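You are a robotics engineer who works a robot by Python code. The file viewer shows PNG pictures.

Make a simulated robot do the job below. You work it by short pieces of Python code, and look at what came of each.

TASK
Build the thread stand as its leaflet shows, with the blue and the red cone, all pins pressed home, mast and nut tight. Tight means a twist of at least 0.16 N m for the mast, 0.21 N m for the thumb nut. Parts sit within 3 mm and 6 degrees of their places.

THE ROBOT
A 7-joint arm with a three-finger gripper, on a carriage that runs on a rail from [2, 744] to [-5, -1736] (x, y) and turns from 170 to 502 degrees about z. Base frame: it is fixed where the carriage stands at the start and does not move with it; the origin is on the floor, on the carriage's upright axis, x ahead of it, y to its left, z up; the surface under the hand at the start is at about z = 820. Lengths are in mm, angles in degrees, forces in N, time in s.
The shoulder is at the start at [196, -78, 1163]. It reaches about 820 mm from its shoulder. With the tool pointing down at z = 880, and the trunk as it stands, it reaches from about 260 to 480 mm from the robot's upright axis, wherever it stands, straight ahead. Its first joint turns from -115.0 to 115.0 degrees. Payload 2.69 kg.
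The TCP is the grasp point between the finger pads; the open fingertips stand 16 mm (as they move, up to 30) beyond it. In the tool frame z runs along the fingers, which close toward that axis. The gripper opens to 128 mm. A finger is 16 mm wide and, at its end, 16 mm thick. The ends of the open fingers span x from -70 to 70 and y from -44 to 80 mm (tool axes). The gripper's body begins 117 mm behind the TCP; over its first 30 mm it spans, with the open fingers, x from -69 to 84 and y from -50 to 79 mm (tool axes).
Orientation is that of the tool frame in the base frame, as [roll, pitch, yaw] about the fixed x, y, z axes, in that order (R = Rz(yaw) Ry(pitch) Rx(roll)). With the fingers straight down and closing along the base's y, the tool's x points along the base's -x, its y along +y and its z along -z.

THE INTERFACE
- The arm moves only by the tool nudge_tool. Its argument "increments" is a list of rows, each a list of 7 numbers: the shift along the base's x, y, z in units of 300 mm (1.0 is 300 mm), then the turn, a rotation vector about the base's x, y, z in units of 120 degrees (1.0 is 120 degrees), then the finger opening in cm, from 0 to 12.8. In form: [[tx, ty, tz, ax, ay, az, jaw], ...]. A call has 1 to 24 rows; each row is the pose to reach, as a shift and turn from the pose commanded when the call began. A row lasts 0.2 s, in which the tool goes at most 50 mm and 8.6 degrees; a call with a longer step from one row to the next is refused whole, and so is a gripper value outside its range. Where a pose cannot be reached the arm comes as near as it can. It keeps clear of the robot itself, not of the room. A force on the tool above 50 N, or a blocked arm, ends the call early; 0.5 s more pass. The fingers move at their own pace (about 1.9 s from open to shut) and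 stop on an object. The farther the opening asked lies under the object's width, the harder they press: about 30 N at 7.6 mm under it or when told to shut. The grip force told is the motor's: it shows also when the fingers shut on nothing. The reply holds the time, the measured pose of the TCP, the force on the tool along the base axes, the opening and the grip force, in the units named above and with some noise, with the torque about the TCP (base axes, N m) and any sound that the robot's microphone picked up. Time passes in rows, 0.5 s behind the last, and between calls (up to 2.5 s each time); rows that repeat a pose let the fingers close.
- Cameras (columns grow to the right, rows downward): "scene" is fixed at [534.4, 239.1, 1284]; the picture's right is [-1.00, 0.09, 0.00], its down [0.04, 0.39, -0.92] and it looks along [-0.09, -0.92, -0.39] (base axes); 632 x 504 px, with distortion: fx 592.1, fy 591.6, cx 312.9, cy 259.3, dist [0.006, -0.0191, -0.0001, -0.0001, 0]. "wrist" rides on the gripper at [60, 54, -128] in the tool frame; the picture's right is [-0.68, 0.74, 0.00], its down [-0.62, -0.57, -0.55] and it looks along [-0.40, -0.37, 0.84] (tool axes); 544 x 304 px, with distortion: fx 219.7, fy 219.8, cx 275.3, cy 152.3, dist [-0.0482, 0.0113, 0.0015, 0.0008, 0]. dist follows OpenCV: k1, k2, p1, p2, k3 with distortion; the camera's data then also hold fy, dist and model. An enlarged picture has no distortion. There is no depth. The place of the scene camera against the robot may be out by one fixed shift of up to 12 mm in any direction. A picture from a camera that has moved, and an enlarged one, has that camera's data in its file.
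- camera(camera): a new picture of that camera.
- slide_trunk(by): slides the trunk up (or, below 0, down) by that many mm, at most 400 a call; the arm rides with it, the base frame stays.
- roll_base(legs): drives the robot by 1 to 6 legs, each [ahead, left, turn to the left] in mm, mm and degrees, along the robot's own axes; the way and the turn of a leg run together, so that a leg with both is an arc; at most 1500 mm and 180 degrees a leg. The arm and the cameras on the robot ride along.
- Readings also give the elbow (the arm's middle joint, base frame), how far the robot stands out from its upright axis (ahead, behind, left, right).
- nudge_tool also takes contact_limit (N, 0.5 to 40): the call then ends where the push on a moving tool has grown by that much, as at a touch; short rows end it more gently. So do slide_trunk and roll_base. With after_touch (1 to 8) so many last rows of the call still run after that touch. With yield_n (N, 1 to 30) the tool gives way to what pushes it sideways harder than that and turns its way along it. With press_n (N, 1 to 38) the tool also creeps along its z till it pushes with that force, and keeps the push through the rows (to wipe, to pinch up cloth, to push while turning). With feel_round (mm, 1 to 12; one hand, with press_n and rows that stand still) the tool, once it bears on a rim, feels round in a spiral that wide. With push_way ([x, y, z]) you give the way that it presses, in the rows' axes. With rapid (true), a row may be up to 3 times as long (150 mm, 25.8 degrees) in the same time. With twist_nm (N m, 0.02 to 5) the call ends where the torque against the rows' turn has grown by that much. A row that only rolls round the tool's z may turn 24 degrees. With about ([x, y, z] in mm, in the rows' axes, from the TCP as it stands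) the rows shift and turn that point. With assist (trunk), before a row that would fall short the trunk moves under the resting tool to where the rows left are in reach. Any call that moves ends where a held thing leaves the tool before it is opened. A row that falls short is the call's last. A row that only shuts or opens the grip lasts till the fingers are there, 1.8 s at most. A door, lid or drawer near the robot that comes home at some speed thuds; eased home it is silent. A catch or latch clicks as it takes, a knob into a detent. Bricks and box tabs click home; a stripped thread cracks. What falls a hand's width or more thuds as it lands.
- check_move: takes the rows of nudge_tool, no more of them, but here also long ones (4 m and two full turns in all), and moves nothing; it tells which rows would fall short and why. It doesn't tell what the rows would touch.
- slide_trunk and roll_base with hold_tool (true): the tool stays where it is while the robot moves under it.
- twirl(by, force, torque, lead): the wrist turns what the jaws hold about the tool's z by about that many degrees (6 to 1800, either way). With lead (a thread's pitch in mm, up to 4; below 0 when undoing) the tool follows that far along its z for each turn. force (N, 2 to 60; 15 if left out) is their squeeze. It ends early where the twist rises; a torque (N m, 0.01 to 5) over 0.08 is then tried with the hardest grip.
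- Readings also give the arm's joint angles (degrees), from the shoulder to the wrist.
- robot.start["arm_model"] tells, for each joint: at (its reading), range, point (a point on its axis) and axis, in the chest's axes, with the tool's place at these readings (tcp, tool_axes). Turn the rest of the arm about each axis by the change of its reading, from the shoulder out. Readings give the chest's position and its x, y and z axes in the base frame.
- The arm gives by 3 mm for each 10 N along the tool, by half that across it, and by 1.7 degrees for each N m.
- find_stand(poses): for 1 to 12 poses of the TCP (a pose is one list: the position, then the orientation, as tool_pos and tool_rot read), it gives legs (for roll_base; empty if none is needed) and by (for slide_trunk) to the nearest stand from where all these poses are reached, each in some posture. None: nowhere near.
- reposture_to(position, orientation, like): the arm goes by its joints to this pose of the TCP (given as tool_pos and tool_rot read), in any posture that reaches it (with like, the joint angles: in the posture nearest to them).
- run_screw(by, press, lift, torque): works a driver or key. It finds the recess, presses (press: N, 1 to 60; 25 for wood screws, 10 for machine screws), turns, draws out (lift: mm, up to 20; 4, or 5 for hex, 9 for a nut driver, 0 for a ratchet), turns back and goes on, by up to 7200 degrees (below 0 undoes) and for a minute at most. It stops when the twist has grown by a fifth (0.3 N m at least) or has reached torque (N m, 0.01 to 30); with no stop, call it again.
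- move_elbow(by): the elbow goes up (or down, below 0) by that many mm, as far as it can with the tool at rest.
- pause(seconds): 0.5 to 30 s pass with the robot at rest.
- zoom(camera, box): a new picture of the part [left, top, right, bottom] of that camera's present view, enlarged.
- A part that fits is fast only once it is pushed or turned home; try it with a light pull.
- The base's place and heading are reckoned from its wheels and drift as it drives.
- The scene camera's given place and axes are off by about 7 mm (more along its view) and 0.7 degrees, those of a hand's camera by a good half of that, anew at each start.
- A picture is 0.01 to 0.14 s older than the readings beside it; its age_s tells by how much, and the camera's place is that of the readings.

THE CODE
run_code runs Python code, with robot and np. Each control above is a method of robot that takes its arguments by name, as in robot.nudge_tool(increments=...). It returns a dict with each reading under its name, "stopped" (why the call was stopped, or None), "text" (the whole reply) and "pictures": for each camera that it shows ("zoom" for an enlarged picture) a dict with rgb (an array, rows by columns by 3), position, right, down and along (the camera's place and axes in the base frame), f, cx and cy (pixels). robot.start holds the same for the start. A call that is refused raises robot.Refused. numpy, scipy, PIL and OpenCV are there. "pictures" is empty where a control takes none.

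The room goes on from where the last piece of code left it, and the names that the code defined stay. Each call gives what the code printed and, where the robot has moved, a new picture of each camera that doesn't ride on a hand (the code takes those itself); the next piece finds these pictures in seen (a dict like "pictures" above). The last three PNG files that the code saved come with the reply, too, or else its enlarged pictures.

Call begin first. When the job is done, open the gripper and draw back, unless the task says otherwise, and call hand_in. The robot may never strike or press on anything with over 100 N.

Request:
begin()

```text
The code runs in /workdir/runs/start0.
time: 0.0
tool_pos: [559.8, -191.2, 1172.8]
tool_rot: [-180.0, 0.0, 179.9]
ft_force: [-0.2, 0.2, -0.2]
torque: [0.01, -0.05, -0.02]
width: 128.1
grasp_force: 0.0
joint angles: [29.9, -12.6, 23.3, 70.3, -32.8, 104.4, -50.1]
elbow: [334.8, -121.1, 1433.8]
trunk travel left (down, up): [-800.0, 190.0]
robot x, y, heading: [2.5, -1.6, 0.0]
stands out: [640.0, 218.0, 954.0, 1947.0]
chest position: [0.4, 0.1, 1183.1]
chest axes: [[1.0, 0.0, 0.0], [0.0, 1.0, 0.0], [0.0, 0.0, 1.0]]
at 0 s; pictures: scene
```

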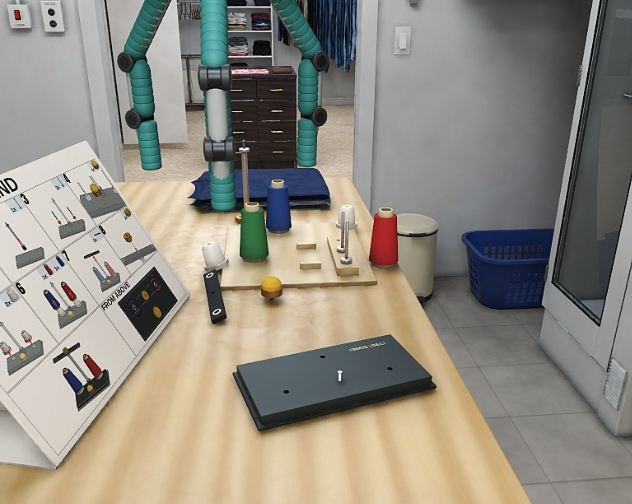

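```python
from PIL import Image
import json
def save(p,name,scale=1):
    im=Image.fromarray(p['rgb'])
    if scale!=1: im=im.resize((int(im.width*scale),int(im.height*scale)),Image.LANCZOS)
    im.save(name)
print({k:v for k,v in robot.start.items() if k not in('pictures',)})
r=robot.camera(camera='wrist'); print(r['text'])
w0=r['pictures']['wrist']; save(w0,'w0.png',2)
print({k:v for k,v in w0.items() if k!='rgb'})
r=robot.zoom(camera='scene',box=[0,130,210,480]); save(r['pictures']['zoom'],'z0.png'); print(r['text'],r['pictures']['zoom']['rgb'].shape)
r=robot.zoom(camera='scene',box=[190,130,420,330]); save(r['pictures']['zoom'],'z1.png')
```

```text
{'stopped': None, 'text': 'time: 0.0\ntool_pos: [559.8, -191.2, 1172.8]\ntool_rot: [-180.0, 0.0, 179.9]\nft_force: [-0.2, 0.2, -0.2]\ntorque: [0.01, -0.05, -0.02]\nwidth: 128.1\ngrasp_force: 0.0\njoint angles: [29.9, -12.6, 23.3, 70.3, -32.8, 104.4, -50.1]\nelbow: [334.8, -121.1, 1433.8]\ntrunk travel left (down, up): [-800.0, 190.0]\nrobot x, y, heading: [2.5, -1.6, 0.0]\nstands out: [640.0, 218.0, 954.0, 1947.0]\nchest position: [0.4, 0.1, 1183.1]\nchest axes: [[1.0, 0.0, 0.0], [0.0, 1.0, 0.0], [0.0, 0.0, 1.0]]', 'time': 0.0, 'tool_pos': [559.8, -191.2, 1172.8], 'tool_rot': [-180.0, 0.0, 179.9], 'ft_force': [-0.2, 0.2, -0.2], 'torque': [0.01, -0.05, -0.02], 'width': 128.1, 'grasp_force': 0.0, 'joint angles': [29.9, -12.6, 23.3, 70.3, -32.8, 104.4, -50.1], 'elbow': [334.8, -121.1, 1433.8], 'trunk travel left (down, up)': [-800.0, 190.0], 'robot x, y, heading': [2.5, -1.6, 0.0], 'stands out': [640.0, 218.0, 954.0, 1947.0], 'chest position': [0.4, 0.1, 1183.1], 'chest axes': [[1.0, 0.0, 0.0], [0.0, 1.0, 0.0], [0.0, 0.0, 1.0]], 'arm_model': {'at': [29.93, -12.57, 23.29, 70.32, -32.78, 104.42, -50.13], 'range': [[-112.0, 112.0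], [-135.0, 135.0], [-18.0, 155.0], [2.0, 147.0], [-164.0, 164.0], [-164.0, 164.0], [-172.0, 172.0]], 'point': [[60.0, 0.0, -100.0], [196.1, -78.3, -20.0], [196.1, -78.3, 0.0], [335.3, -121.8, 249.9], [408.4, -144.7, 280.3], [559.4, -191.9, 270.3], [559.5, -191.9, 200.3]], 'axis': [[0.0, 0.0, -1.0], [0.0, 0.0, -1.0], [0.2983, 0.9545, 0.0], [0.2983, 0.9545, 0.0], [0.9526, -0.2977, -0.063], [0.6654, 0.5547, -0.4995], [0.0007, 0.0005, -1.0]], 'slides': [False, False, False, False, False, False, False], 'tcp': [559.6, -191.8, -9.7], 'tool_axes': [[-1.0, 0.0009, -0.0007], [0.0009, 1.0, 0.0005], [0.0007, 0.0005, -1.0]]}}
taken
{'position': array([ 498.3, -137.7, 1299.7]), 'right': array([ 6.776e-01,  7.354e-01, -3.000e-04]), 'down': array([ 0.615 , -0.5663,  0.5488]), 'along': array([ 0.4034, -0.3721, -0.836 ]), 'f': 219.7, 'cx': 275.3, 'cy': 152.3, 'fy': 219.8, 'dist': array([-0.0482,  0.0113,  0.0015,  0.0008,  0.    ]), 'model': 'radial', 'age_s': 0.101}
1.44 times; it has an f, cx and cy of its own (504, 632, 3)
at 0 s; pictures: w0.png, z0.png, z1.png
```

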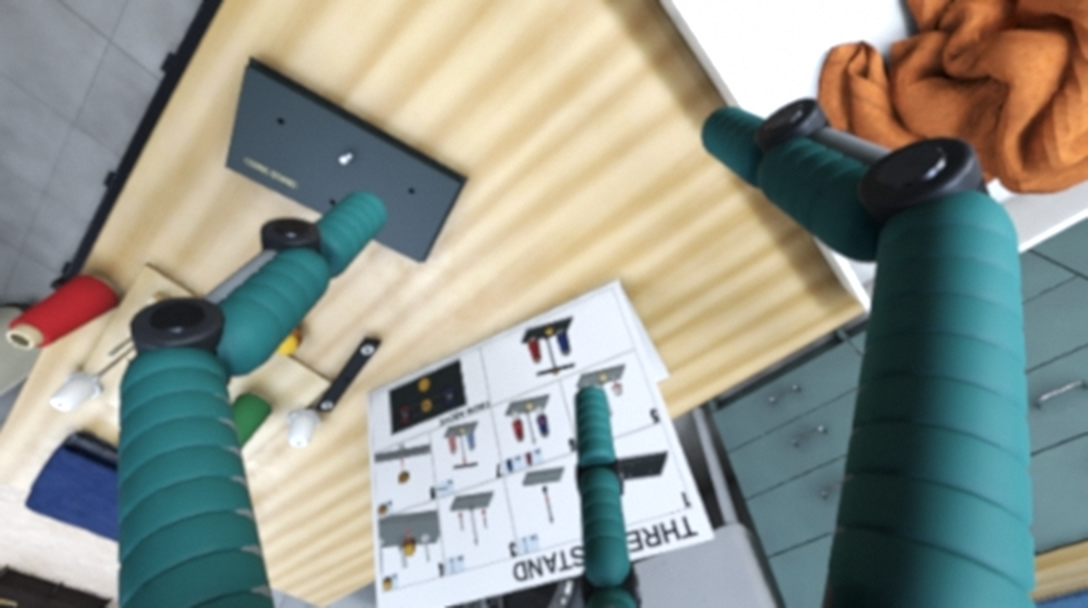

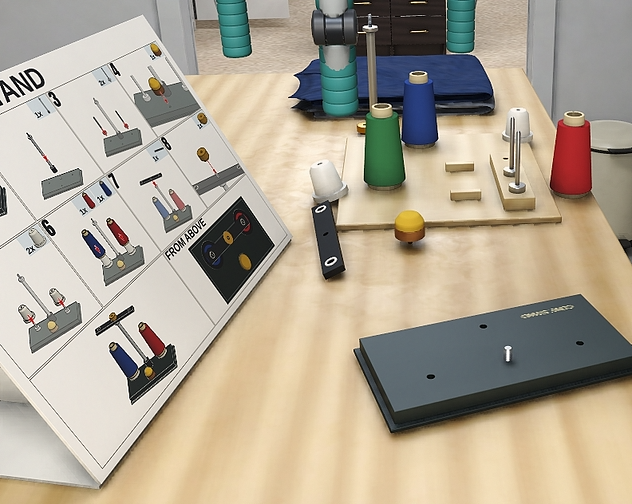

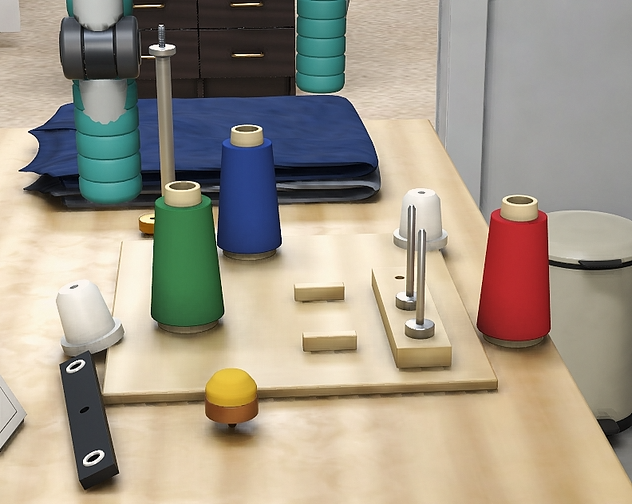

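```python
r=robot.zoom(camera='wrist',box=[175,130,365,304]); p=r['pictures']['zoom']; print(r['text'],p['rgb'].shape)
Image.fromarray(p['rgb']).rotate(180).resize((1088,608),Image.LANCZOS).save('z0.png')
r=robot.zoom(camera='scene',box=[70,150,195,270]); save(r['pictures']['zoom'],'z1.png',1.5)
r=robot.zoom(camera='scene',box=[90,250,200,360]); save(r['pictures']['zoom'],'z2.png',1.5)
```

```text
1.72 times; it has an f, cx and cy of its own (307, 544, 3)
at 0 s; pictures: z0.png, z1.png, z2.png
```

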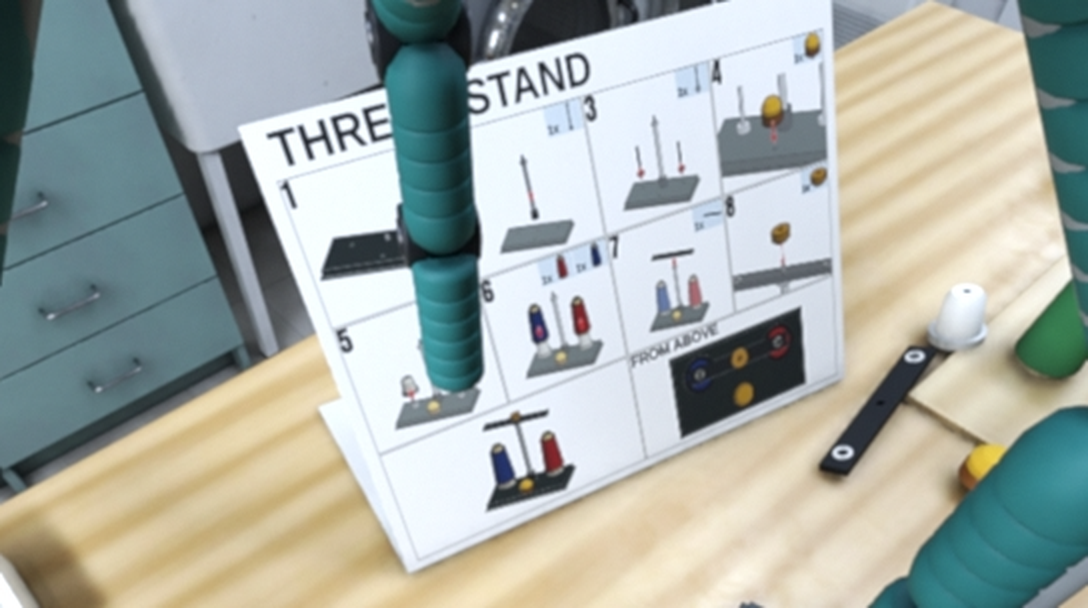

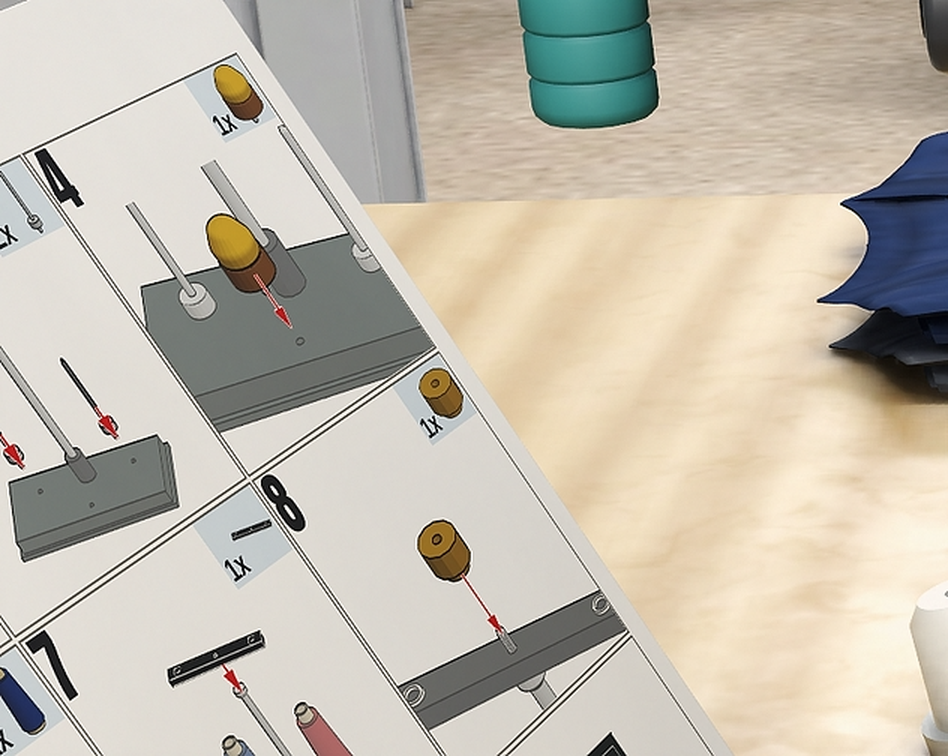

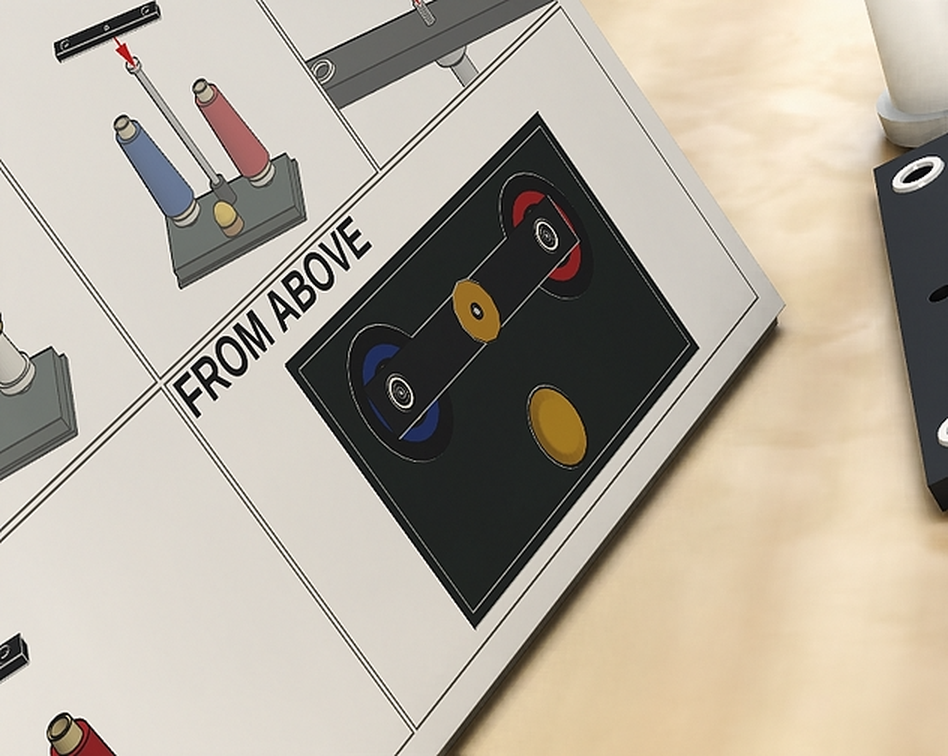

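```python
r=robot.zoom(camera='scene',box=[0,180,110,280]); save(r['pictures']['zoom'],'z0.png',1.5)
r=robot.zoom(camera='scene',box=[0,260,110,380]); save(r['pictures']['zoom'],'z1.png',1.5)
r=robot.zoom(camera='wrist',box=[245,185,355,270]); p=r['pictures']['zoom']; print(r['text'],p['rgb'].shape)
Image.fromarray(p['rgb']).rotate(180).resize((1088,608),Image.LANCZOS).save('z2.png')
```

```text
3.54 times; it has an f, cx and cy of its own (307, 544, 3)
at 0 s; pictures: z0.png, z1.png, z2.png
```

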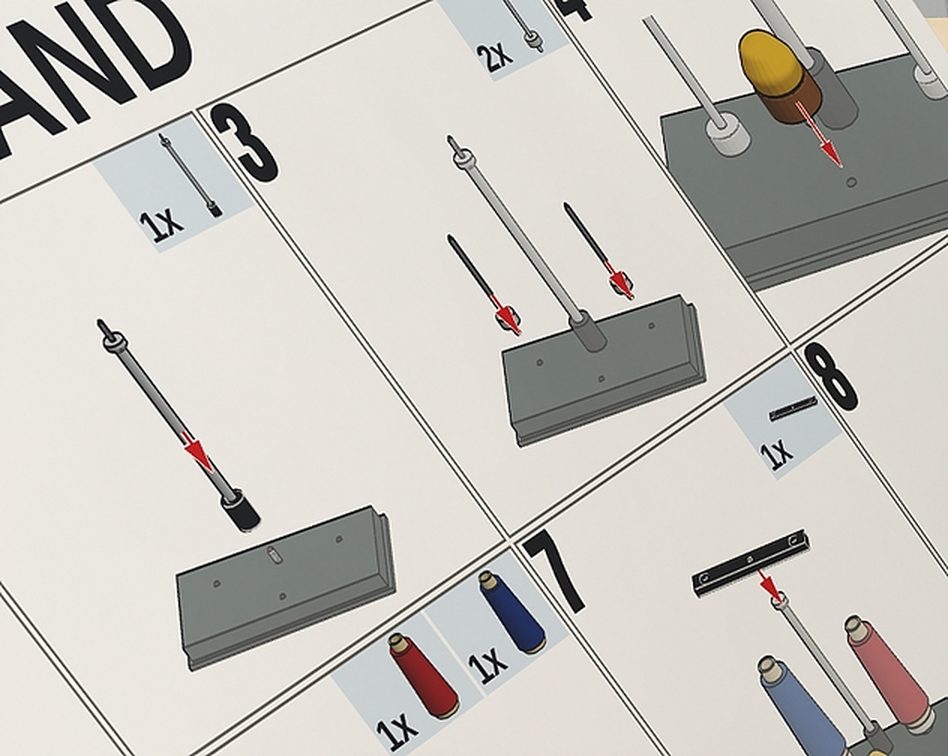

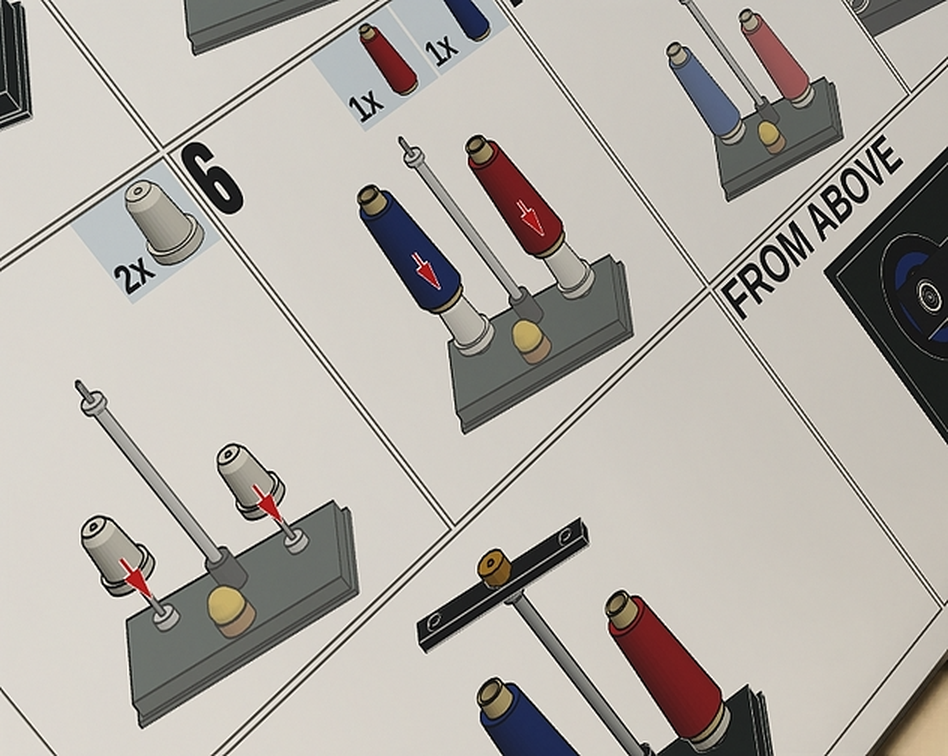

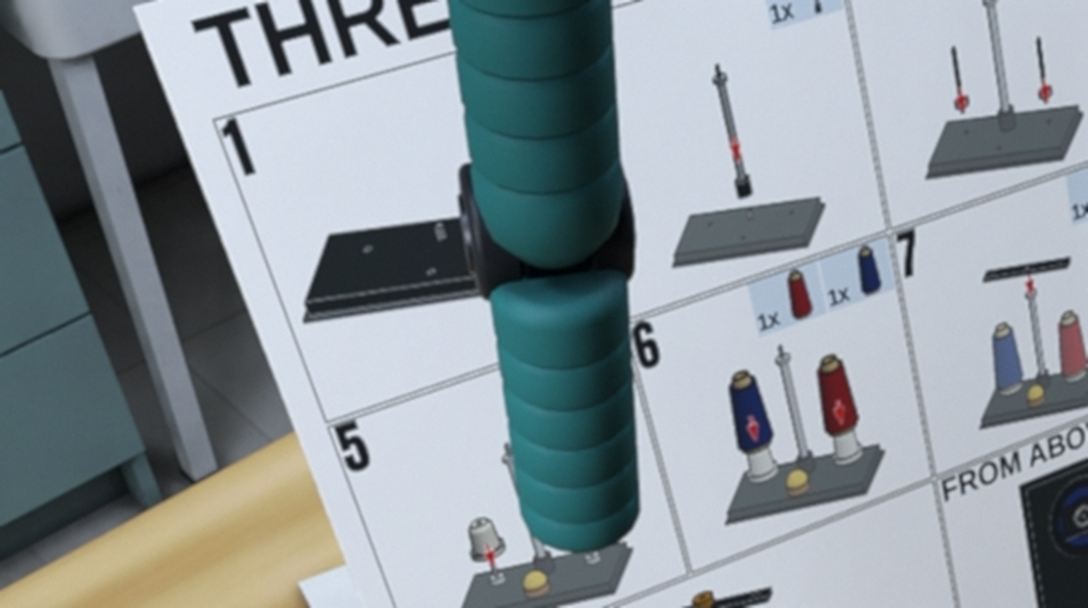

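```python
S=seen['scene'] if 'seen' in globals() and seen else robot.start['pictures']['scene']
print({k:v for k,v in S.items() if k!='rgb'})
r=robot.zoom(camera='scene',box=[195,135,300,235]); save(r['pictures']['zoom'],'z0.png',1.5)
r=robot.zoom(camera='scene',box=[300,195,405,290]); save(r['pictures']['zoom'],'z1.png',1.5)
r=robot.zoom(camera='scene',box=[190,235,300,330]); save(r['pictures']['zoom'],'z2.png',1.5)
print({k:v for k,v in r['pictures']['zoom'].items() if k!='rgb'})
```

```text
{'position': array([ 534.4,  239.1, 1284. ]), 'right': array([-0.9956,  0.0935,  0.    ]), 'down': array([ 0.0368,  0.3916, -0.9194]), 'along': array([-0.0859, -0.9154, -0.3933]), 'f': 592.1, 'cx': 312.9, 'cy': 259.3, 'fy': 591.6, 'dist': array([ 0.006 , -0.0191, -0.0001, -0.0001,  0.    ]), 'model': 'radial', 'age_s': 0.077}
{'position': array([ 534.4,  239.1, 1284. ]), 'right': array([-0.9956,  0.0935,  0.    ]), 'down': array([ 0.0368,  0.3916, -0.9194]), 'along': array([-0.0859, -0.9154, -0.3933]), 'f': 3142.4, 'cx': 676.2, 'cy': 128.9, 'age_s': 0.077}
at 0 s; pictures: z0.png, z1.png, z2.png
```

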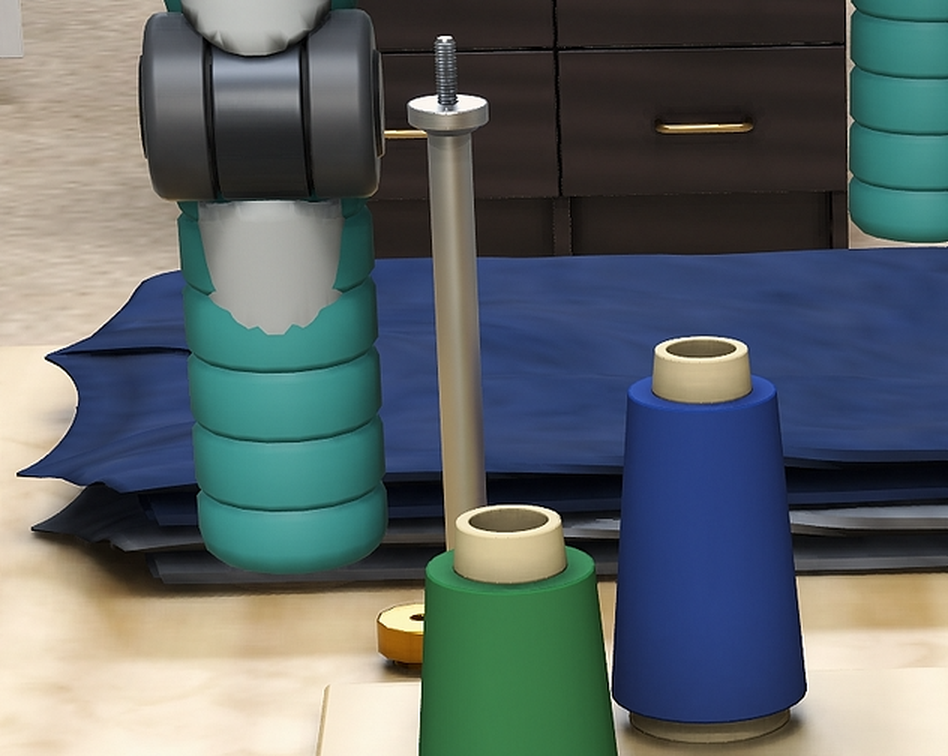

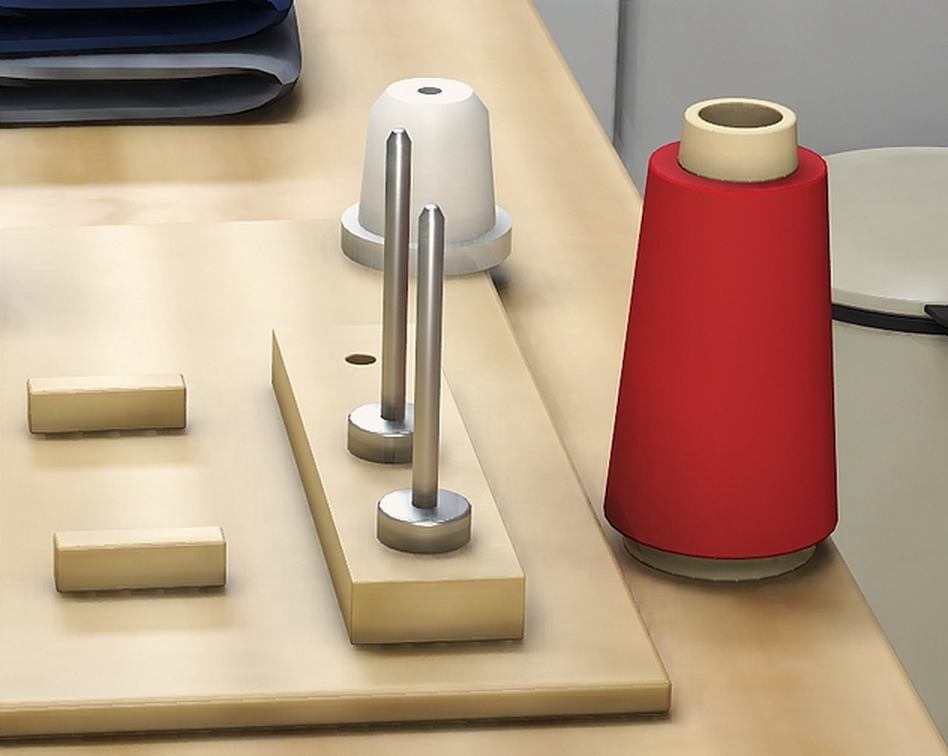

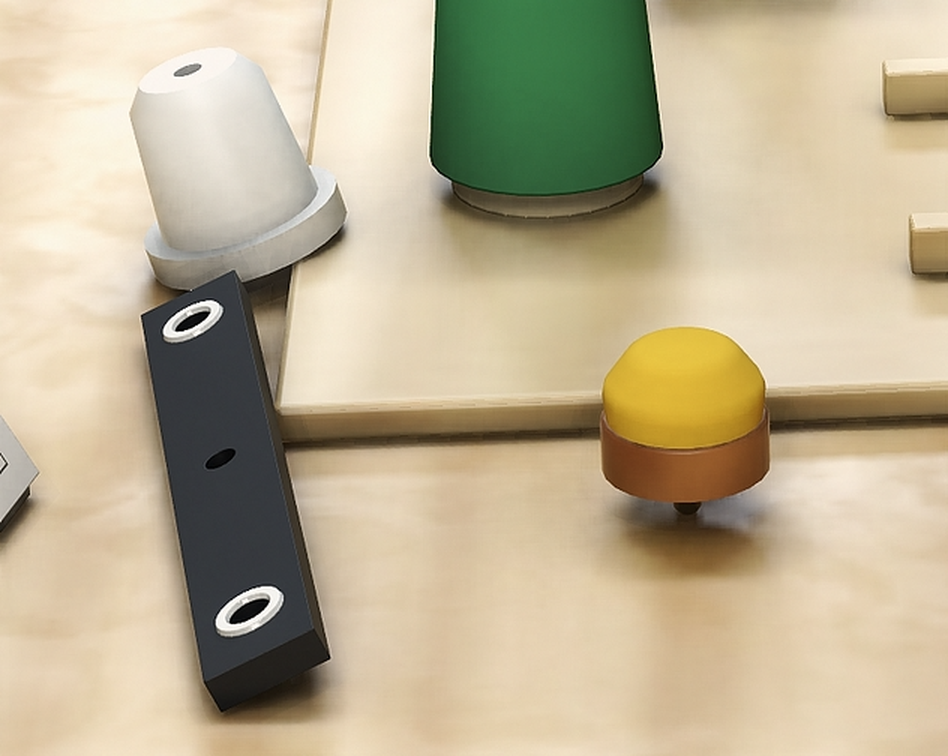

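```python
import cv2
from scipy.spatial.transform import Rotation as Rot
np.set_printoptions(precision=2,suppress=True,linewidth=150)
def ray(p,u,v):
    fx=p['f'];fy=p.get('fy',fx)
    if 'dist' in p and p['dist'] is not None:
        K=np.array([[fx,0,p['cx']],[0,fy,p['cy']],[0,0,1.]])
        x,y=cv2.undistortPoints(np.array([[[u,v]]],float),K,np.array(p['dist'],float))[0,0]
    else: x,y=(u-p['cx'])/fx,(v-p['cy'])/fy
    d=np.array(p['along'])+x*np.array(p['right'])+y*np.array(p['down'])
    return np.array(p['position'],float),d/np.linalg.norm(d)
def atz(p,u,v,z):
    o,d=ray(p,u,v); return o+d*(z-o[2])/d[2]
def proj(p,X):
    X=np.atleast_2d(np.array(X,float))-np.array(p['position'])
    c=np.stack([X@p['right'],X@p['down'],X@p['along']],1)
    fx=p['f'];fy=p.get('fy',fx)
    K=np.array([[fx,0,p['cx']],[0,fy,p['cy']],[0,0,1.]])
    d=np.array(p['dist'],float) if p.get('dist') is not None else np.zeros(5)
    return cv2.projectPoints(c,np.zeros(3),np.zeros(3),K,d)[0][:,0].squeeze()
def tri(obs):
    A=np.zeros((3,3));b=np.zeros(3);rs=[]
    for p,u,v in obs:
        o,d=ray(p,u,v);M=np.eye(3)-np.outer(d,d);A+=M;b+=M@o;rs.append((o,M))
    X=np.linalg.solve(A,b)
    return X,np.array([np.linalg.norm(M@(X-o)) for o,M in rs])
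for n,(u,v,z) in dict(stud=(340,381,845),hL=(286,391,845),hR=(389,368,845),hF=(323,356,845),cush=(272,303,820),holderA=(215,262,825),arm=(215,295,832),green=(254,257,826),blue=(279,228,826),red=(384,262,820),holderB=(346,225,826),pin1=(346,260,845),pin2=(341,250,845),nut=(240,222,820),
   leaf1=(55,469,820),leaf2=(190,296,820),leaftop=(86,141,1000),edge1=(530,503,820),edge2=(352,180,820)).items():
    print(n,atz(S,u,v,z))
print(tri([(S,340,372),(w0,172,80)]))
print(tri([(S,286,391),(w0,411/2,190/2)]))
print(tri([(S,389,368),(w0,281/2,121/2)]))
print(tri([(S,55,469),(w0,618/2,281/2)]))
print(tri([(S,190,296),(w0,368/2,392/2)]))
print(tri([(S,385,209),(w0,20/2,338/2)]))
```

```text
stud [ 441.01 -386.97  845.  ]
hL [ 510.54 -372.11  845.  ]
hR [ 372.7  -410.14  845.  ]
hF [ 456.17 -447.23  845.  ]
cush [ 519.9  -659.23  820.  ]
holderA [ 625.45 -833.72  825.  ]
arm [ 615.88 -674.65  832.  ]
green [ 549.66 -849.38  826.  ]
blue [  493.41 -1011.97   826.  ]
red [ 294.78 -814.26  820.  ]
holderB [  340.84 -1017.55   826.  ]
pin1 [ 376.88 -773.51  845.  ]
pin2 [ 379.44 -823.64  845.  ]
nut [  581.91 -1077.58   820.  ]
leaf1 [ 767.14 -288.18  820.  ]
leaf2 [ 661.11 -699.06  820.  ]
leaftop [  924.73 -1155.96  1000.  ]
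edge1 [ 272.47 -193.45  820.  ]
edge2 [  265.41 -1413.13   820.  ]
(array([ 445.61, -358.74,  877.77]), array([0.16, 0.16]))
(array([ 510.34, -339.95,  867.91]), array([1.46, 1.46]))
(array([ 381.54, -376.55,  867.65]), array([0.47, 0.47]))
(array([ 751.4 , -258.56,  844.4 ]), array([3.14, 3.14]))
(array([ 648.87, -624.62,  855.86]), array([2.38, 2.38]))
(array([ 323.04, -709.12,  964.83]), array([1.38, 1.38]))
at 0 s; pictures: none, as the robot has not moved
```

```python
poses=[[445,-360,1080],[510,-340,900],[380,-376,900],[455,-415,890],[600,-620,860],[610,-770,870],[560,-980,860],[500,-930,950],[320,-720,950],[350,-930,880],[560,-930,1080],[445,-360,1150]]
r=robot.find_stand(poses=[p+[-180,0,180] for p in poses]); print(r['text'])
for p in poses:
    r=robot.find_stand(poses=[p+[-180,0,180]]); print(p,r['text'])
```

```text
legs: [[-2.4, -827.8, 0.0], [0.0, 0.0, 60.0]]
by: 0.0
[445, -360, 1080] legs: []
by: 0.0
[510, -340, 900] legs: []
by: 0.0
[380, -376, 900] legs: []
by: 0.0
[455, -415, 890] legs: []
by: 0.0
[600, -620, 860] legs: [[-1.1, -377.8, 0.0]]
by: 0.0
[610, -770, 870] legs: [[-1.8, -602.8, 0.0]]
by: 0.0
[560, -980, 860] legs: [[-2.0, -677.8, 0.0]]
by: 0.0
[500, -930, 950] legs: [[-1.8, -602.8, 0.0]]
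by: 0.0
[320, -720, 950] legs: [[-0.7, -227.8, 0.0]]
by: 0.0
[350, -930, 880] legs: [[-1.3, -450.0, 0.0]]
by: 0.0
[560, -930, 1080] legs: [[-2.0, -677.8, 0.0]]
by: 100.0
[445, -360, 1150] legs: []
by: 100.0
at 0 s; pictures: scene
```

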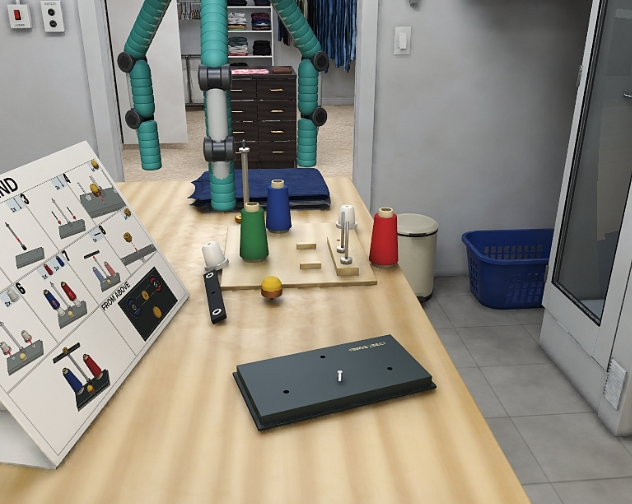

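```python
AM=robot.start['arm_model']
Q0=np.array(AM['at']);PT=np.array(AM['point']);AX=np.array(AM['axis']);AX/=np.linalg.norm(AX,axis=1)[:,None];RG=np.array(AM['range'])
def fk(q,allp=False):
    R=np.eye(3);t=np.zeros(3);pts=[];axs=[]
    for i in range(7):
        pts.append(R@PT[i]+t);axs.append(R@AX[i])
        Ri=Rot.from_rotvec(AX[i]*np.radians(q[i]-Q0[i])).as_matrix()
        t=t+R@(PT[i]-Ri@PT[i]);R=R@Ri
    p=R@np.array(AM['tcp'])+t;Rt=R@np.array(AM['tool_axes']).T
    return (p,Rt,np.array(pts),np.array(axs)) if allp else (p,Rt)
def Rdown(yaw=180): return Rot.from_euler('xyz',[-180,0,yaw],degrees=True).as_matrix()
from scipy.optimize import least_squares
def ik(p,R,q0,w=0.02):
    def f(q):
        a,b=fk(q);return np.r_[a-p,Rot.from_matrix(b@R.T).as_rotvec()*300,w*(q-q0)]
    s=least_squares(f,np.clip(q0,RG[:,0]+.1,RG[:,1]-.1),bounds=(RG[:,0],RG[:,1]),max_nfev=60)
    return s.x,np.linalg.norm(s.fun[:6])
print(fk(np.zeros(7),True))
for cz in (1183,1280):
  for z in (860,950,1100,1150):
    out=[]
    for rr in (300,400,500,550,600,650,700):
        q,e=ik(np.array([rr,0,z-cz]),Rdown(),Q0); out.append((rr,round(e)))
    print(cz,z,out,q)
```

```text
(array([217.02,   0.03, 800.26]), array([[ 1.,  0.,  0.],
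       [-0.,  1.,  0.],
       [-0., -0.,  1.]]), array([[  60.  ,    0.  , -100.  ],
       [ 217.02,    0.05,  -20.  ],
       [ 217.02,    0.05,   -0.  ],
       [ 252.16,    0.05,  287.2 ],
       [ 217.  ,   -0.  ,  361.74],
       [ 217.02,   -0.  ,  520.26],
       [ 216.97,    0.02,  590.26]]), array([[ 0.  ,  0.  , -1.  ],
       [ 0.  ,  0.  , -1.  ],
       [-0.  ,  1.  ,  0.  ],
       [-0.  ,  1.  , -0.  ],
       [ 0.  ,  0.  ,  1.  ],
       [ 0.  ,  0.87,  0.5 ],
       [ 0.  ,  0.  ,  1.  ]]))
1183 860 [(300, 0), (400, 0), (500, 0), (550, 0), (600, 0), (650, 0), (700, 0)] [ 14.41 -18.98  69.51  57.05 -16.9   62.56 -12.32]
1183 950 [(300, 0), (400, 0), (500, 0), (550, 0), (600, 0), (650, 0), (700, 0)] [ 13.4  -17.67  58.86  57.36 -21.06  75.2  -16.79]
1183 1100 [(300, 0), (400, 0), (500, 0), (550, 0), (600, 0), (650, 0), (700, 0)] [  3.98  -5.27  55.26  28.01 -40.51 119.33 -39.22]
1183 1150 [(300, 0), (400, 0), (500, 0), (550, 0), (600, 0), (650, 0), (700, 13)] [  0.05  -0.07  55.5   15.68 -51.54 136.68 -51.53]
1280 860 [(300, 0), (400, 0), (500, 0), (550, 0), (600, 0), (650, 0), (700, 0)] [ 11.73 -15.49  85.49  45.84 -15.14  56.83 -11.38]
1280 950 [(300, 0), (400, 0), (500, 0), (550, 0), (600, 0), (650, 0), (700, 0)] [ 14.38 -18.95  70.5   56.65 -16.68  61.85 -12.11]
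1280 1100 [(300, 0), (400, 0), (500, 0), (550, 0), (600, 0), (650, 0), (700, 0)] [ 11.8  -15.58  54.67  53.04 -24.95  85.87 -21.18]
1280 1150 [(300, 0), (400, 0), (500, 0), (550, 0), (600, 0), (650, 0), (700, 0)] [  9.27 -12.25  52.79  44.73 -30.42  99.15 -27.43]
at 0 s; pictures: none, as the robot has not moved
```

```python
r=robot.slide_trunk(by=80); print(r['text'])
r=robot.roll_base(legs=[[-1.8,-640,0]]); print(r['text'])
r=robot.camera(camera='wrist'); w1=r['pictures']['wrist']; save(w1,'w1.png',2)
```

```text
time: 1.5
tool_pos: [560.1, -191.5, 1252.6]
tool_rot: [-180.0, 0.0, 179.9]
ft_force: [0.4, 0.8, 0.0]
torque: [0.0, 0.01, -0.03]
width: 128.1
grasp_force: 0.1
joint angles: [29.9, -12.6, 23.3, 70.4, -32.8, 104.3, -50.1]
elbow: [338.0, -121.4, 1510.7]
trunk travel left (down, up): [-880.0, 110.0]
robot x, y, heading: [2.5, -1.6, 0.0]
stands out: [640.0, 218.0, 954.0, 1947.0]
chest position: [-0.2, 0.6, 1261.9]
chest axes: [[1.0, 0.0, -0.0002], [0.0, 1.0, 0.0], [0.0002, 0.0, 1.0]]
time: 5.3
tool_pos: [556.8, -845.5, 1253.7]
tool_rot: [-180.0, 0.1, 179.8]
ft_force: [0.3, -0.1, 0.0]
torque: [-0.02, 0.02, 0.01]
width: 128.1
grasp_force: 0.0
joint angles: [29.9, -12.6, 23.3, 70.3, -32.8, 104.5, -50.1]
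elbow: [331.0, -776.6, 1513.3]
trunk travel left (down, up): [-880.0, 110.0]
robot x, y, heading: [-1.6, -651.2, -0.4]
stands out: [640.0, 218.0, 1607.0, 1293.0]
chest position: [-2.5, -651.6, 1260.9]
chest axes: [[1.0, -0.0031, 0.0], [0.0031, 1.0, -0.0008], [0.0, 0.0008, 1.0]]
at 5 s; pictures: scene, w1.png
```

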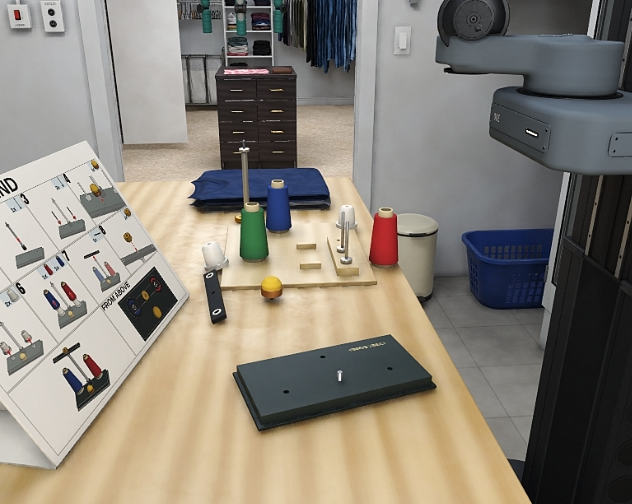

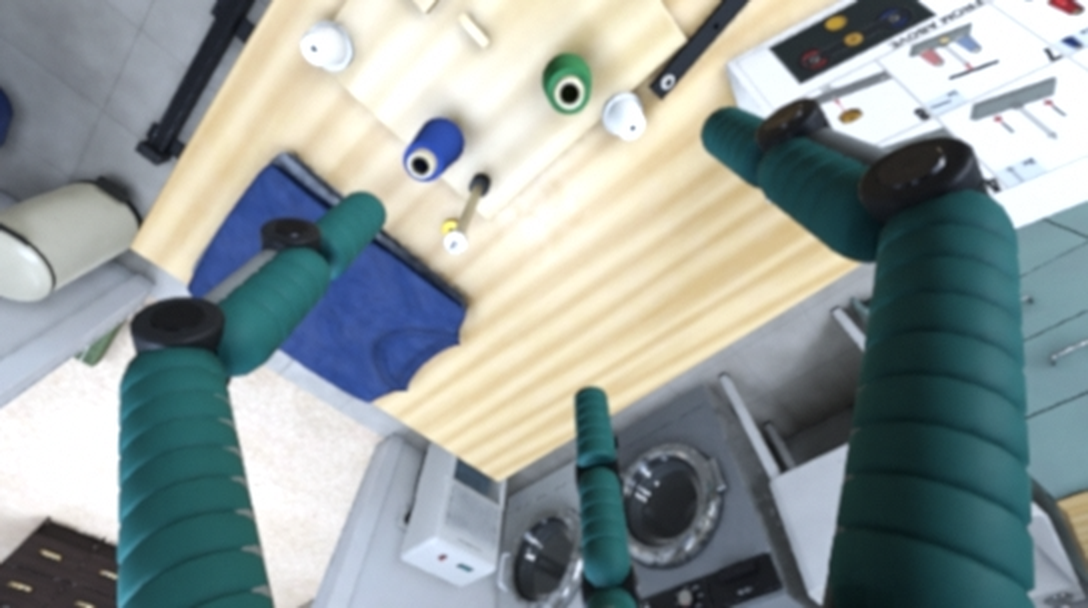

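```python
cur=r=robot.pause(seconds=0.5)
JAW=128.0
def P(): return np.array(cur['tool_pos'],float)
def RR(): return Rot.from_euler('xyz',cur['tool_rot'],degrees=True).as_matrix()
def brief(r,tag=''):
    print(tag,'t',r['time'],'pos',r['tool_pos'],'rot',r['tool_rot'],'F',r['ft_force'],'T',r['torque'],'w',r['width'],'g',r['grasp_force'],'q',r['joint angles'],'STOP:'+str(r['stopped']) if r['stopped'] else '')
    known=('time','tool_pos','tool_rot','ft_force','torque','width','grasp_force','joint angles','elbow','trunk travel','robot x','stands out','chest')
    for l in r['text'].split('\n'):
        if not l.startswith(known): print('   >',l)
def rows_for(d,rv,jaw,step=40,astep=8,hold=0,n=None):
    d=np.array(d,float);rv=np.array(rv,float)
    if n is None: n=max(1,int(np.ceil(max(np.linalg.norm(d)/step,np.linalg.norm(rv)/astep))))
    rows=[list(d*k/n/300)+list(rv*k/n/120)+[jaw/10] for k in range(1,n+1)]
    return rows+[rows[-1]]*hold
def rel(d=(0,0,0),rv=(0,0,0),jaw=None,step=40,astep=8,hold=0,quiet=False,**kw):
    global cur,JAW
    if jaw is not None: JAW=jaw
    d=np.array(d,float);rv=np.array(rv,float)
    n=max(1,int(np.ceil(max(np.linalg.norm(d)/step,np.linalg.norm(rv)/astep))))
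    k=int(np.ceil((n)/(24-hold)))
    for i in range(k):
        cur=robot.nudge_tool(increments=[[float(x) for x in row] for row in rows_for(d/k,rv/k,JAW,step,astep,hold if i==k-1 else 0)],**kw)
        if cur['stopped']: break
    if not quiet or cur['stopped']: brief(cur)
    return cur
def goto(p=None,R=None,jaw=None,fix=True,quiet=False,**kw):
    p=P() if p is None else np.array(p,float)
    if R is None: R=RR()
    elif np.isscalar(R): R=Rdown(R)
    rv=np.degrees(Rot.from_matrix(R@RR().T).as_rotvec())
    rel(p-P(),rv,jaw,quiet=True,**kw)
    if fix and not cur['stopped']:
        rv=np.degrees(Rot.from_matrix(R@RR().T).as_rotvec());d=p-P()
        if 0.35<np.linalg.norm(d)<6 or 0.25<np.linalg.norm(rv)<3: rel(d,rv,quiet=True)
    if not quiet and not cur['stopped']: brief(cur)
    return cur
def chk(p,R):
    if np.isscalar(R): R=Rdown(R)
    rv=np.degrees(Rot.from_matrix(R@RR().T).as_rotvec())
    d=np.array(p)-P()
    n=min(24,max(1,int(np.ceil(max(np.linalg.norm(d)/40,np.linalg.norm(rv)/8)))))
    return robot.check_move(increments=[[float(x) for x in row] for row in rows_for(d,rv,JAW,n=n)])['text']
PICS={}
def wpic(name,scale=2,sv=True):
    p=robot.camera(camera='wrist')['pictures']['wrist'];p['tp']=P();p['tR']=RR();PICS[name]=p
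    if sv: save(p,name+'.png',scale)
    return p
def zoomat(cam,X,half,name,scale=None,sv=True):
    p=robot.camera(camera=cam)['pictures'][cam]
    u,v=proj(p,X);H,W=p['rgb'].shape[:2]
    hw,hh=half*W/H,half
    u=np.clip(u,hw,W-hw);v=np.clip(v,hh,H-hh)
    z=robot.zoom(camera=cam,box=[int(round(u-hw)),int(round(v-hh)),int(round(u+hw)),int(round(v+hh))])['pictures']['zoom']
    z['tp']=P();z['tR']=RR();PICS[name]=z
    if sv: save(z,name+'.png',scale or (2 if cam=='wrist' else 1.5))
    return z
for i in range(4): cur=robot.pause(seconds=0.5); print(cur['tool_pos'],cur['tool_rot'],cur['robot x, y, heading'],cur['chest position'])
PICS['w1']=w1
print(chk([480,-720,1150],180))
```

```text
[557.5, -846.9, 1252.5] [-180.0, 0.1, 179.8] [-1.6, -651.6, -0.4] [-1.1, -653.7, 1262.2]
[557.5, -847.0, 1252.5] [-180.0, 0.1, 179.8] [-1.6, -651.6, -0.4] [-1.1, -653.7, 1262.2]
[557.5, -847.0, 1252.5] [-180.0, 0.1, 179.8] [-1.6, -651.6, -0.4] [-1.1, -653.7, 1262.2]
[557.5, -847.0, 1252.5] [-180.0, 0.1, 179.8] [-1.6, -651.6, -0.4] [-1.1, -653.7, 1262.2]
every row is in reach
at 8 s; pictures: scene
```

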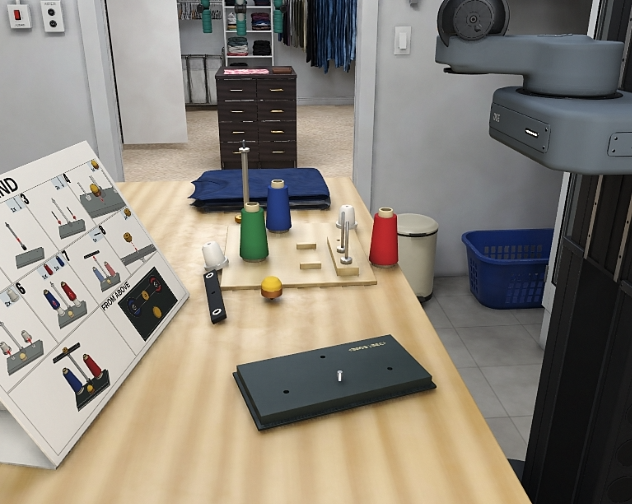

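```python
print('mast top',tri([(S,244.2,141),(w1,455/2,245/2)]))
print('green top',tri([(S,252,203),(w1,571/2,94/2)]))
print('blue top',tri([(S,277.5,181.5),(w1,421/2,165/2)]))
print('holderA top',tri([(S,210.5,243),(w1,631/2,129/2)]))
print('holderB top',tri([(S,347,206),(w1,318/2,46/2)]))
print(chk([445,-400,1100],180))
goto([470,-600,1200],180)
wpic('c0')
goto([460,-430,1020],180)
wpic('c1')
```

```text
mast top (array([ 561.17, -963.68, 1033.17]), array([0.17, 0.17]))
green top (array([ 549.24, -814.82,  949.14]), array([0.63, 0.63]))
blue top (array([ 496.74, -965.26,  946.66]), array([1.01, 1.01]))
holderA top (array([ 628.3 , -794.09,  880.67]), array([0.47, 0.47]))
holderB top (array([ 349.49, -971.3 ,  885.79]), array([2.82, 2.82]))
every row is in reach
 t 10.3 pos [468.9, -598.6, 1200.5] rot [179.5, 0.1, -179.8] F [0.3, 0.7, -0.2] T [-0.01, 0.01, 0.03] w 128.1 g 0.1 q [8.0, -24.5, 1.1, 114.4, -20.8, 75.7, -5.5] 
   > joints allow a turn about the tool's z of: [200.0, -170.0]
 t 12.6 pos [460.1, -429.6, 1020.2] rot [180.0, -0.2, 179.9] F [0.1, -0.2, -0.5] T [0.01, 0.01, 0.05] w 128.1 g 0.0 q [-11.5, -26.5, 30.7, 122.0, -8.0, 31.8, 29.6] 
   > joints allow a turn about the tool's z of: [150.0, -200.0]
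at 13 s; pictures: scene, c0.png, c1.png
```

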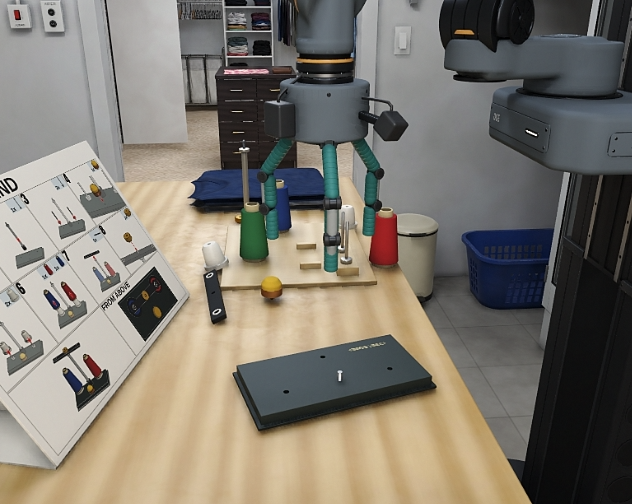

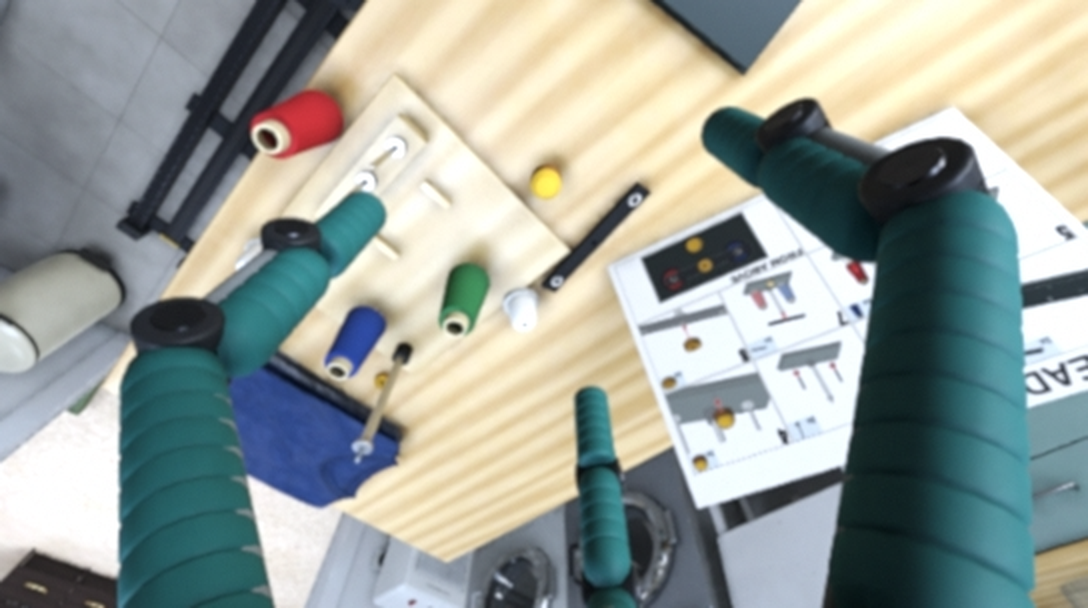

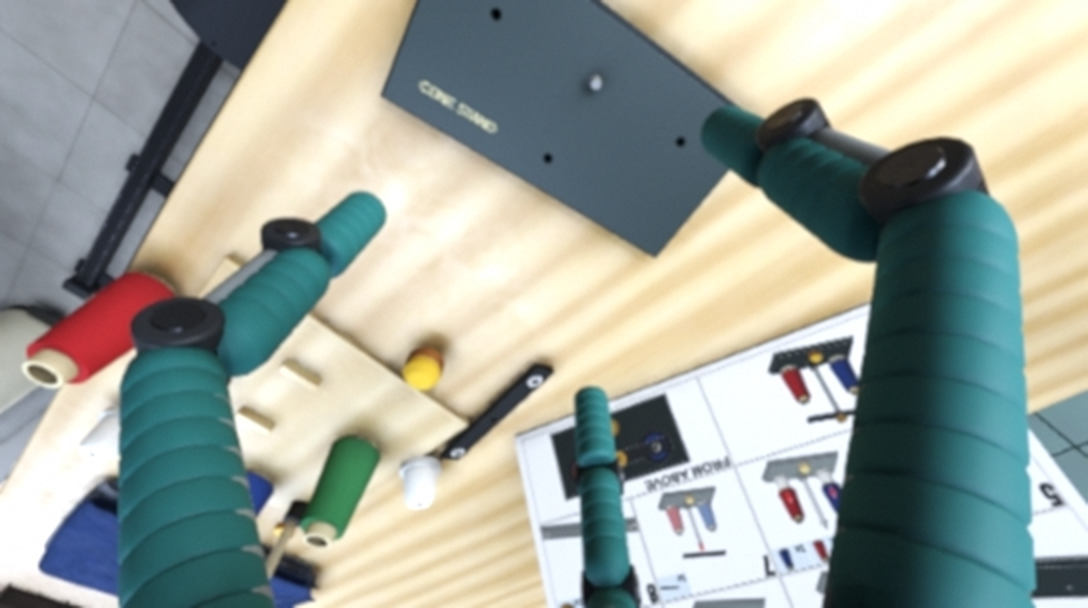

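```python
c1=PICS['c1']
H0={}
for n,(a,b) in dict(hX=((286,391),(340.3,71)),hN=((389,368),(248,7)),hF=((323,356),(274,79))).items():
    X,e=tri([(S,*a),(c1,*b)]);H0[n]=X;print(n,X,e)
from scipy import ndimage as ndi
def darkblob(z,uv,rad):
    g=z['rgb'].astype(float).mean(2);H,W=g.shape
    yy,xx=np.mgrid[:H,:W];m=np.hypot(xx-uv[0],yy-uv[1])<rad
    gs=ndi.gaussian_filter(g,1.5)
    i=np.argmin(np.where(m,gs,999));y,x=np.unravel_index(i,g.shape)
    bg=np.median(gs[m]);th=(bg+gs[y,x])/2
    lab,_=ndi.label(gs<th);mm=lab==lab[y,x]
    return np.array([xx[mm].mean(),yy[mm].mean()]),mm.sum(),bg,gs[y,x]
OBS=[]
def obs_holes(tag):
    for n,X in H0.items():
        p=robot.camera(camera='wrist')['pictures']['wrist'];u,v=proj(p,X)
        if not(25<u<519 and 14<v<290): print(tag,n,'out');continue
        z=zoomat('wrist',X,25,tag+n,sv=False)
        uv,a,bg,mn=darkblob(z,proj(z,X),70)
        OBS.append((tag,n,z,uv));print(tag,n,uv,proj(z,X),a,round(bg),round(mn))
obs_holes('a')
for tag,pos,yaw in [('b',[450,-385,930],180),('c',[450,-385,930],120),('d',[450,-385,930],60),('e',[450,-385,1000],60)]:
    goto(pos,yaw);cur=robot.pause(seconds=0.5);obs_holes(tag)
def sheet(L,name,cols=4,sc=0.5):
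    ims=[]
    for tag,n,z,uv in L:
        im=z['rgb'].copy();cv2.drawMarker(im,(int(round(uv[0])),int(round(uv[1]))),(255,0,0),cv2.MARKER_CROSS,12,1);cv2.putText(im,tag+n,(5,30),0,1,(255,255,0),2)
        ims.append(cv2.resize(im,(int(544*sc),int(304*sc)),interpolation=cv2.INTER_AREA))
    while len(ims)%cols: ims.append(ims[0]*0)
    Image.fromarray(np.vstack([np.hstack(ims[i:i+cols]) for i in range(0,len(ims),cols)])).save(name)
sheet(OBS,'sheet.png')
```

```text
hX [ 507.79 -358.49  853.01] [3.56 3.56]
hN [ 375.48 -394.74  855.35] [1.03 1.03]
hF [ 455.84 -428.3   856.13] [2.56 2.56]
a hX [260.74 137.18] [267.62 153.38] 644 93 1
a hN out
a hF [265.08 142.98] [271.57 153.75] 627 85 1
 t 14.0 pos [450.0, -383.1, 929.5] rot [179.7, 0.4, -180.0] F [-0.3, -0.3, 0.3] T [-0.01, -0.01, 0.01] w 128.1 g 0.0 q [-16.1, -27.4, 48.3, 117.5, -4.2, 15.8, 39.6] 
   > joints allow a turn about the tool's z of: [140.0, -210.0]
b hX [252.96 115.18] [268.48 152.23] 837 81 2
b hN [282.82 133.22] [276.43 157.45] 1485 91 1
b hF [269.88 116.66] [273.99 153.77] 851 102 2
 t 16.9 pos [450.4, -384.3, 928.0] rot [-179.8, -0.3, 119.9] F [-0.9, 0.1, -0.1] T [0.01, -0.02, -0.01] w 128.1 g 0.0 q [-22.8, -17.3, 48.1, 118.8, -2.5, 15.2, 94.8] 
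   > joints allow a turn about the tool's z of: [80.0, -270.0]
c hX [285.87 133.12] [267.62 158.56] 1426 90 1
c hN [324.24 116.99] [276.25 154.52] 812 84 3
c hF [300.45 116.28] [270.9  153.74] 850 101 3
 t 20.1 pos [451.6, -385.3, 930.0] rot [-180.0, 0.1, 59.9] F [0.4, 1.1, -0.2] T [0.0, 0.0, -0.03] w 128.1 g 0.1 q [-31.4, -4.6, 47.6, 120.1, -3.8, 14.4, 152.6] 
   > joints allow a turn about the tool's z of: [20.0, -330.0]
d hX [328.62 110.67] [273.92 158.3 ] 1759 87 1
d hN [319.59  94.88] [273.06 152.25] 617 68 5
d hF [319.74  97.08] [268.77 156.12] 1038 75 2
 t 22.1 pos [452.3, -383.4, 1000.4] rot [179.9, 0.1, 60.3] F [0.2, 0.1, 0.5] T [0.03, -0.01, -0.02] w 128.1 g 0.1 q [-31.4, -4.9, 34.8, 121.0, -7.1, 27.9, 148.8] 
   > joints allow a turn about the tool's z of: [30.0, -330.0]
e hX [315.92 115.33] [272.29 153.  ] 1034 83 1
e hN [314.54 112.17] [273.8  151.58] 443 74 2
e hF [317.09 112.74] [270.17 155.19] 678 78 0
at 23 s; pictures: scene, sheet.png
```

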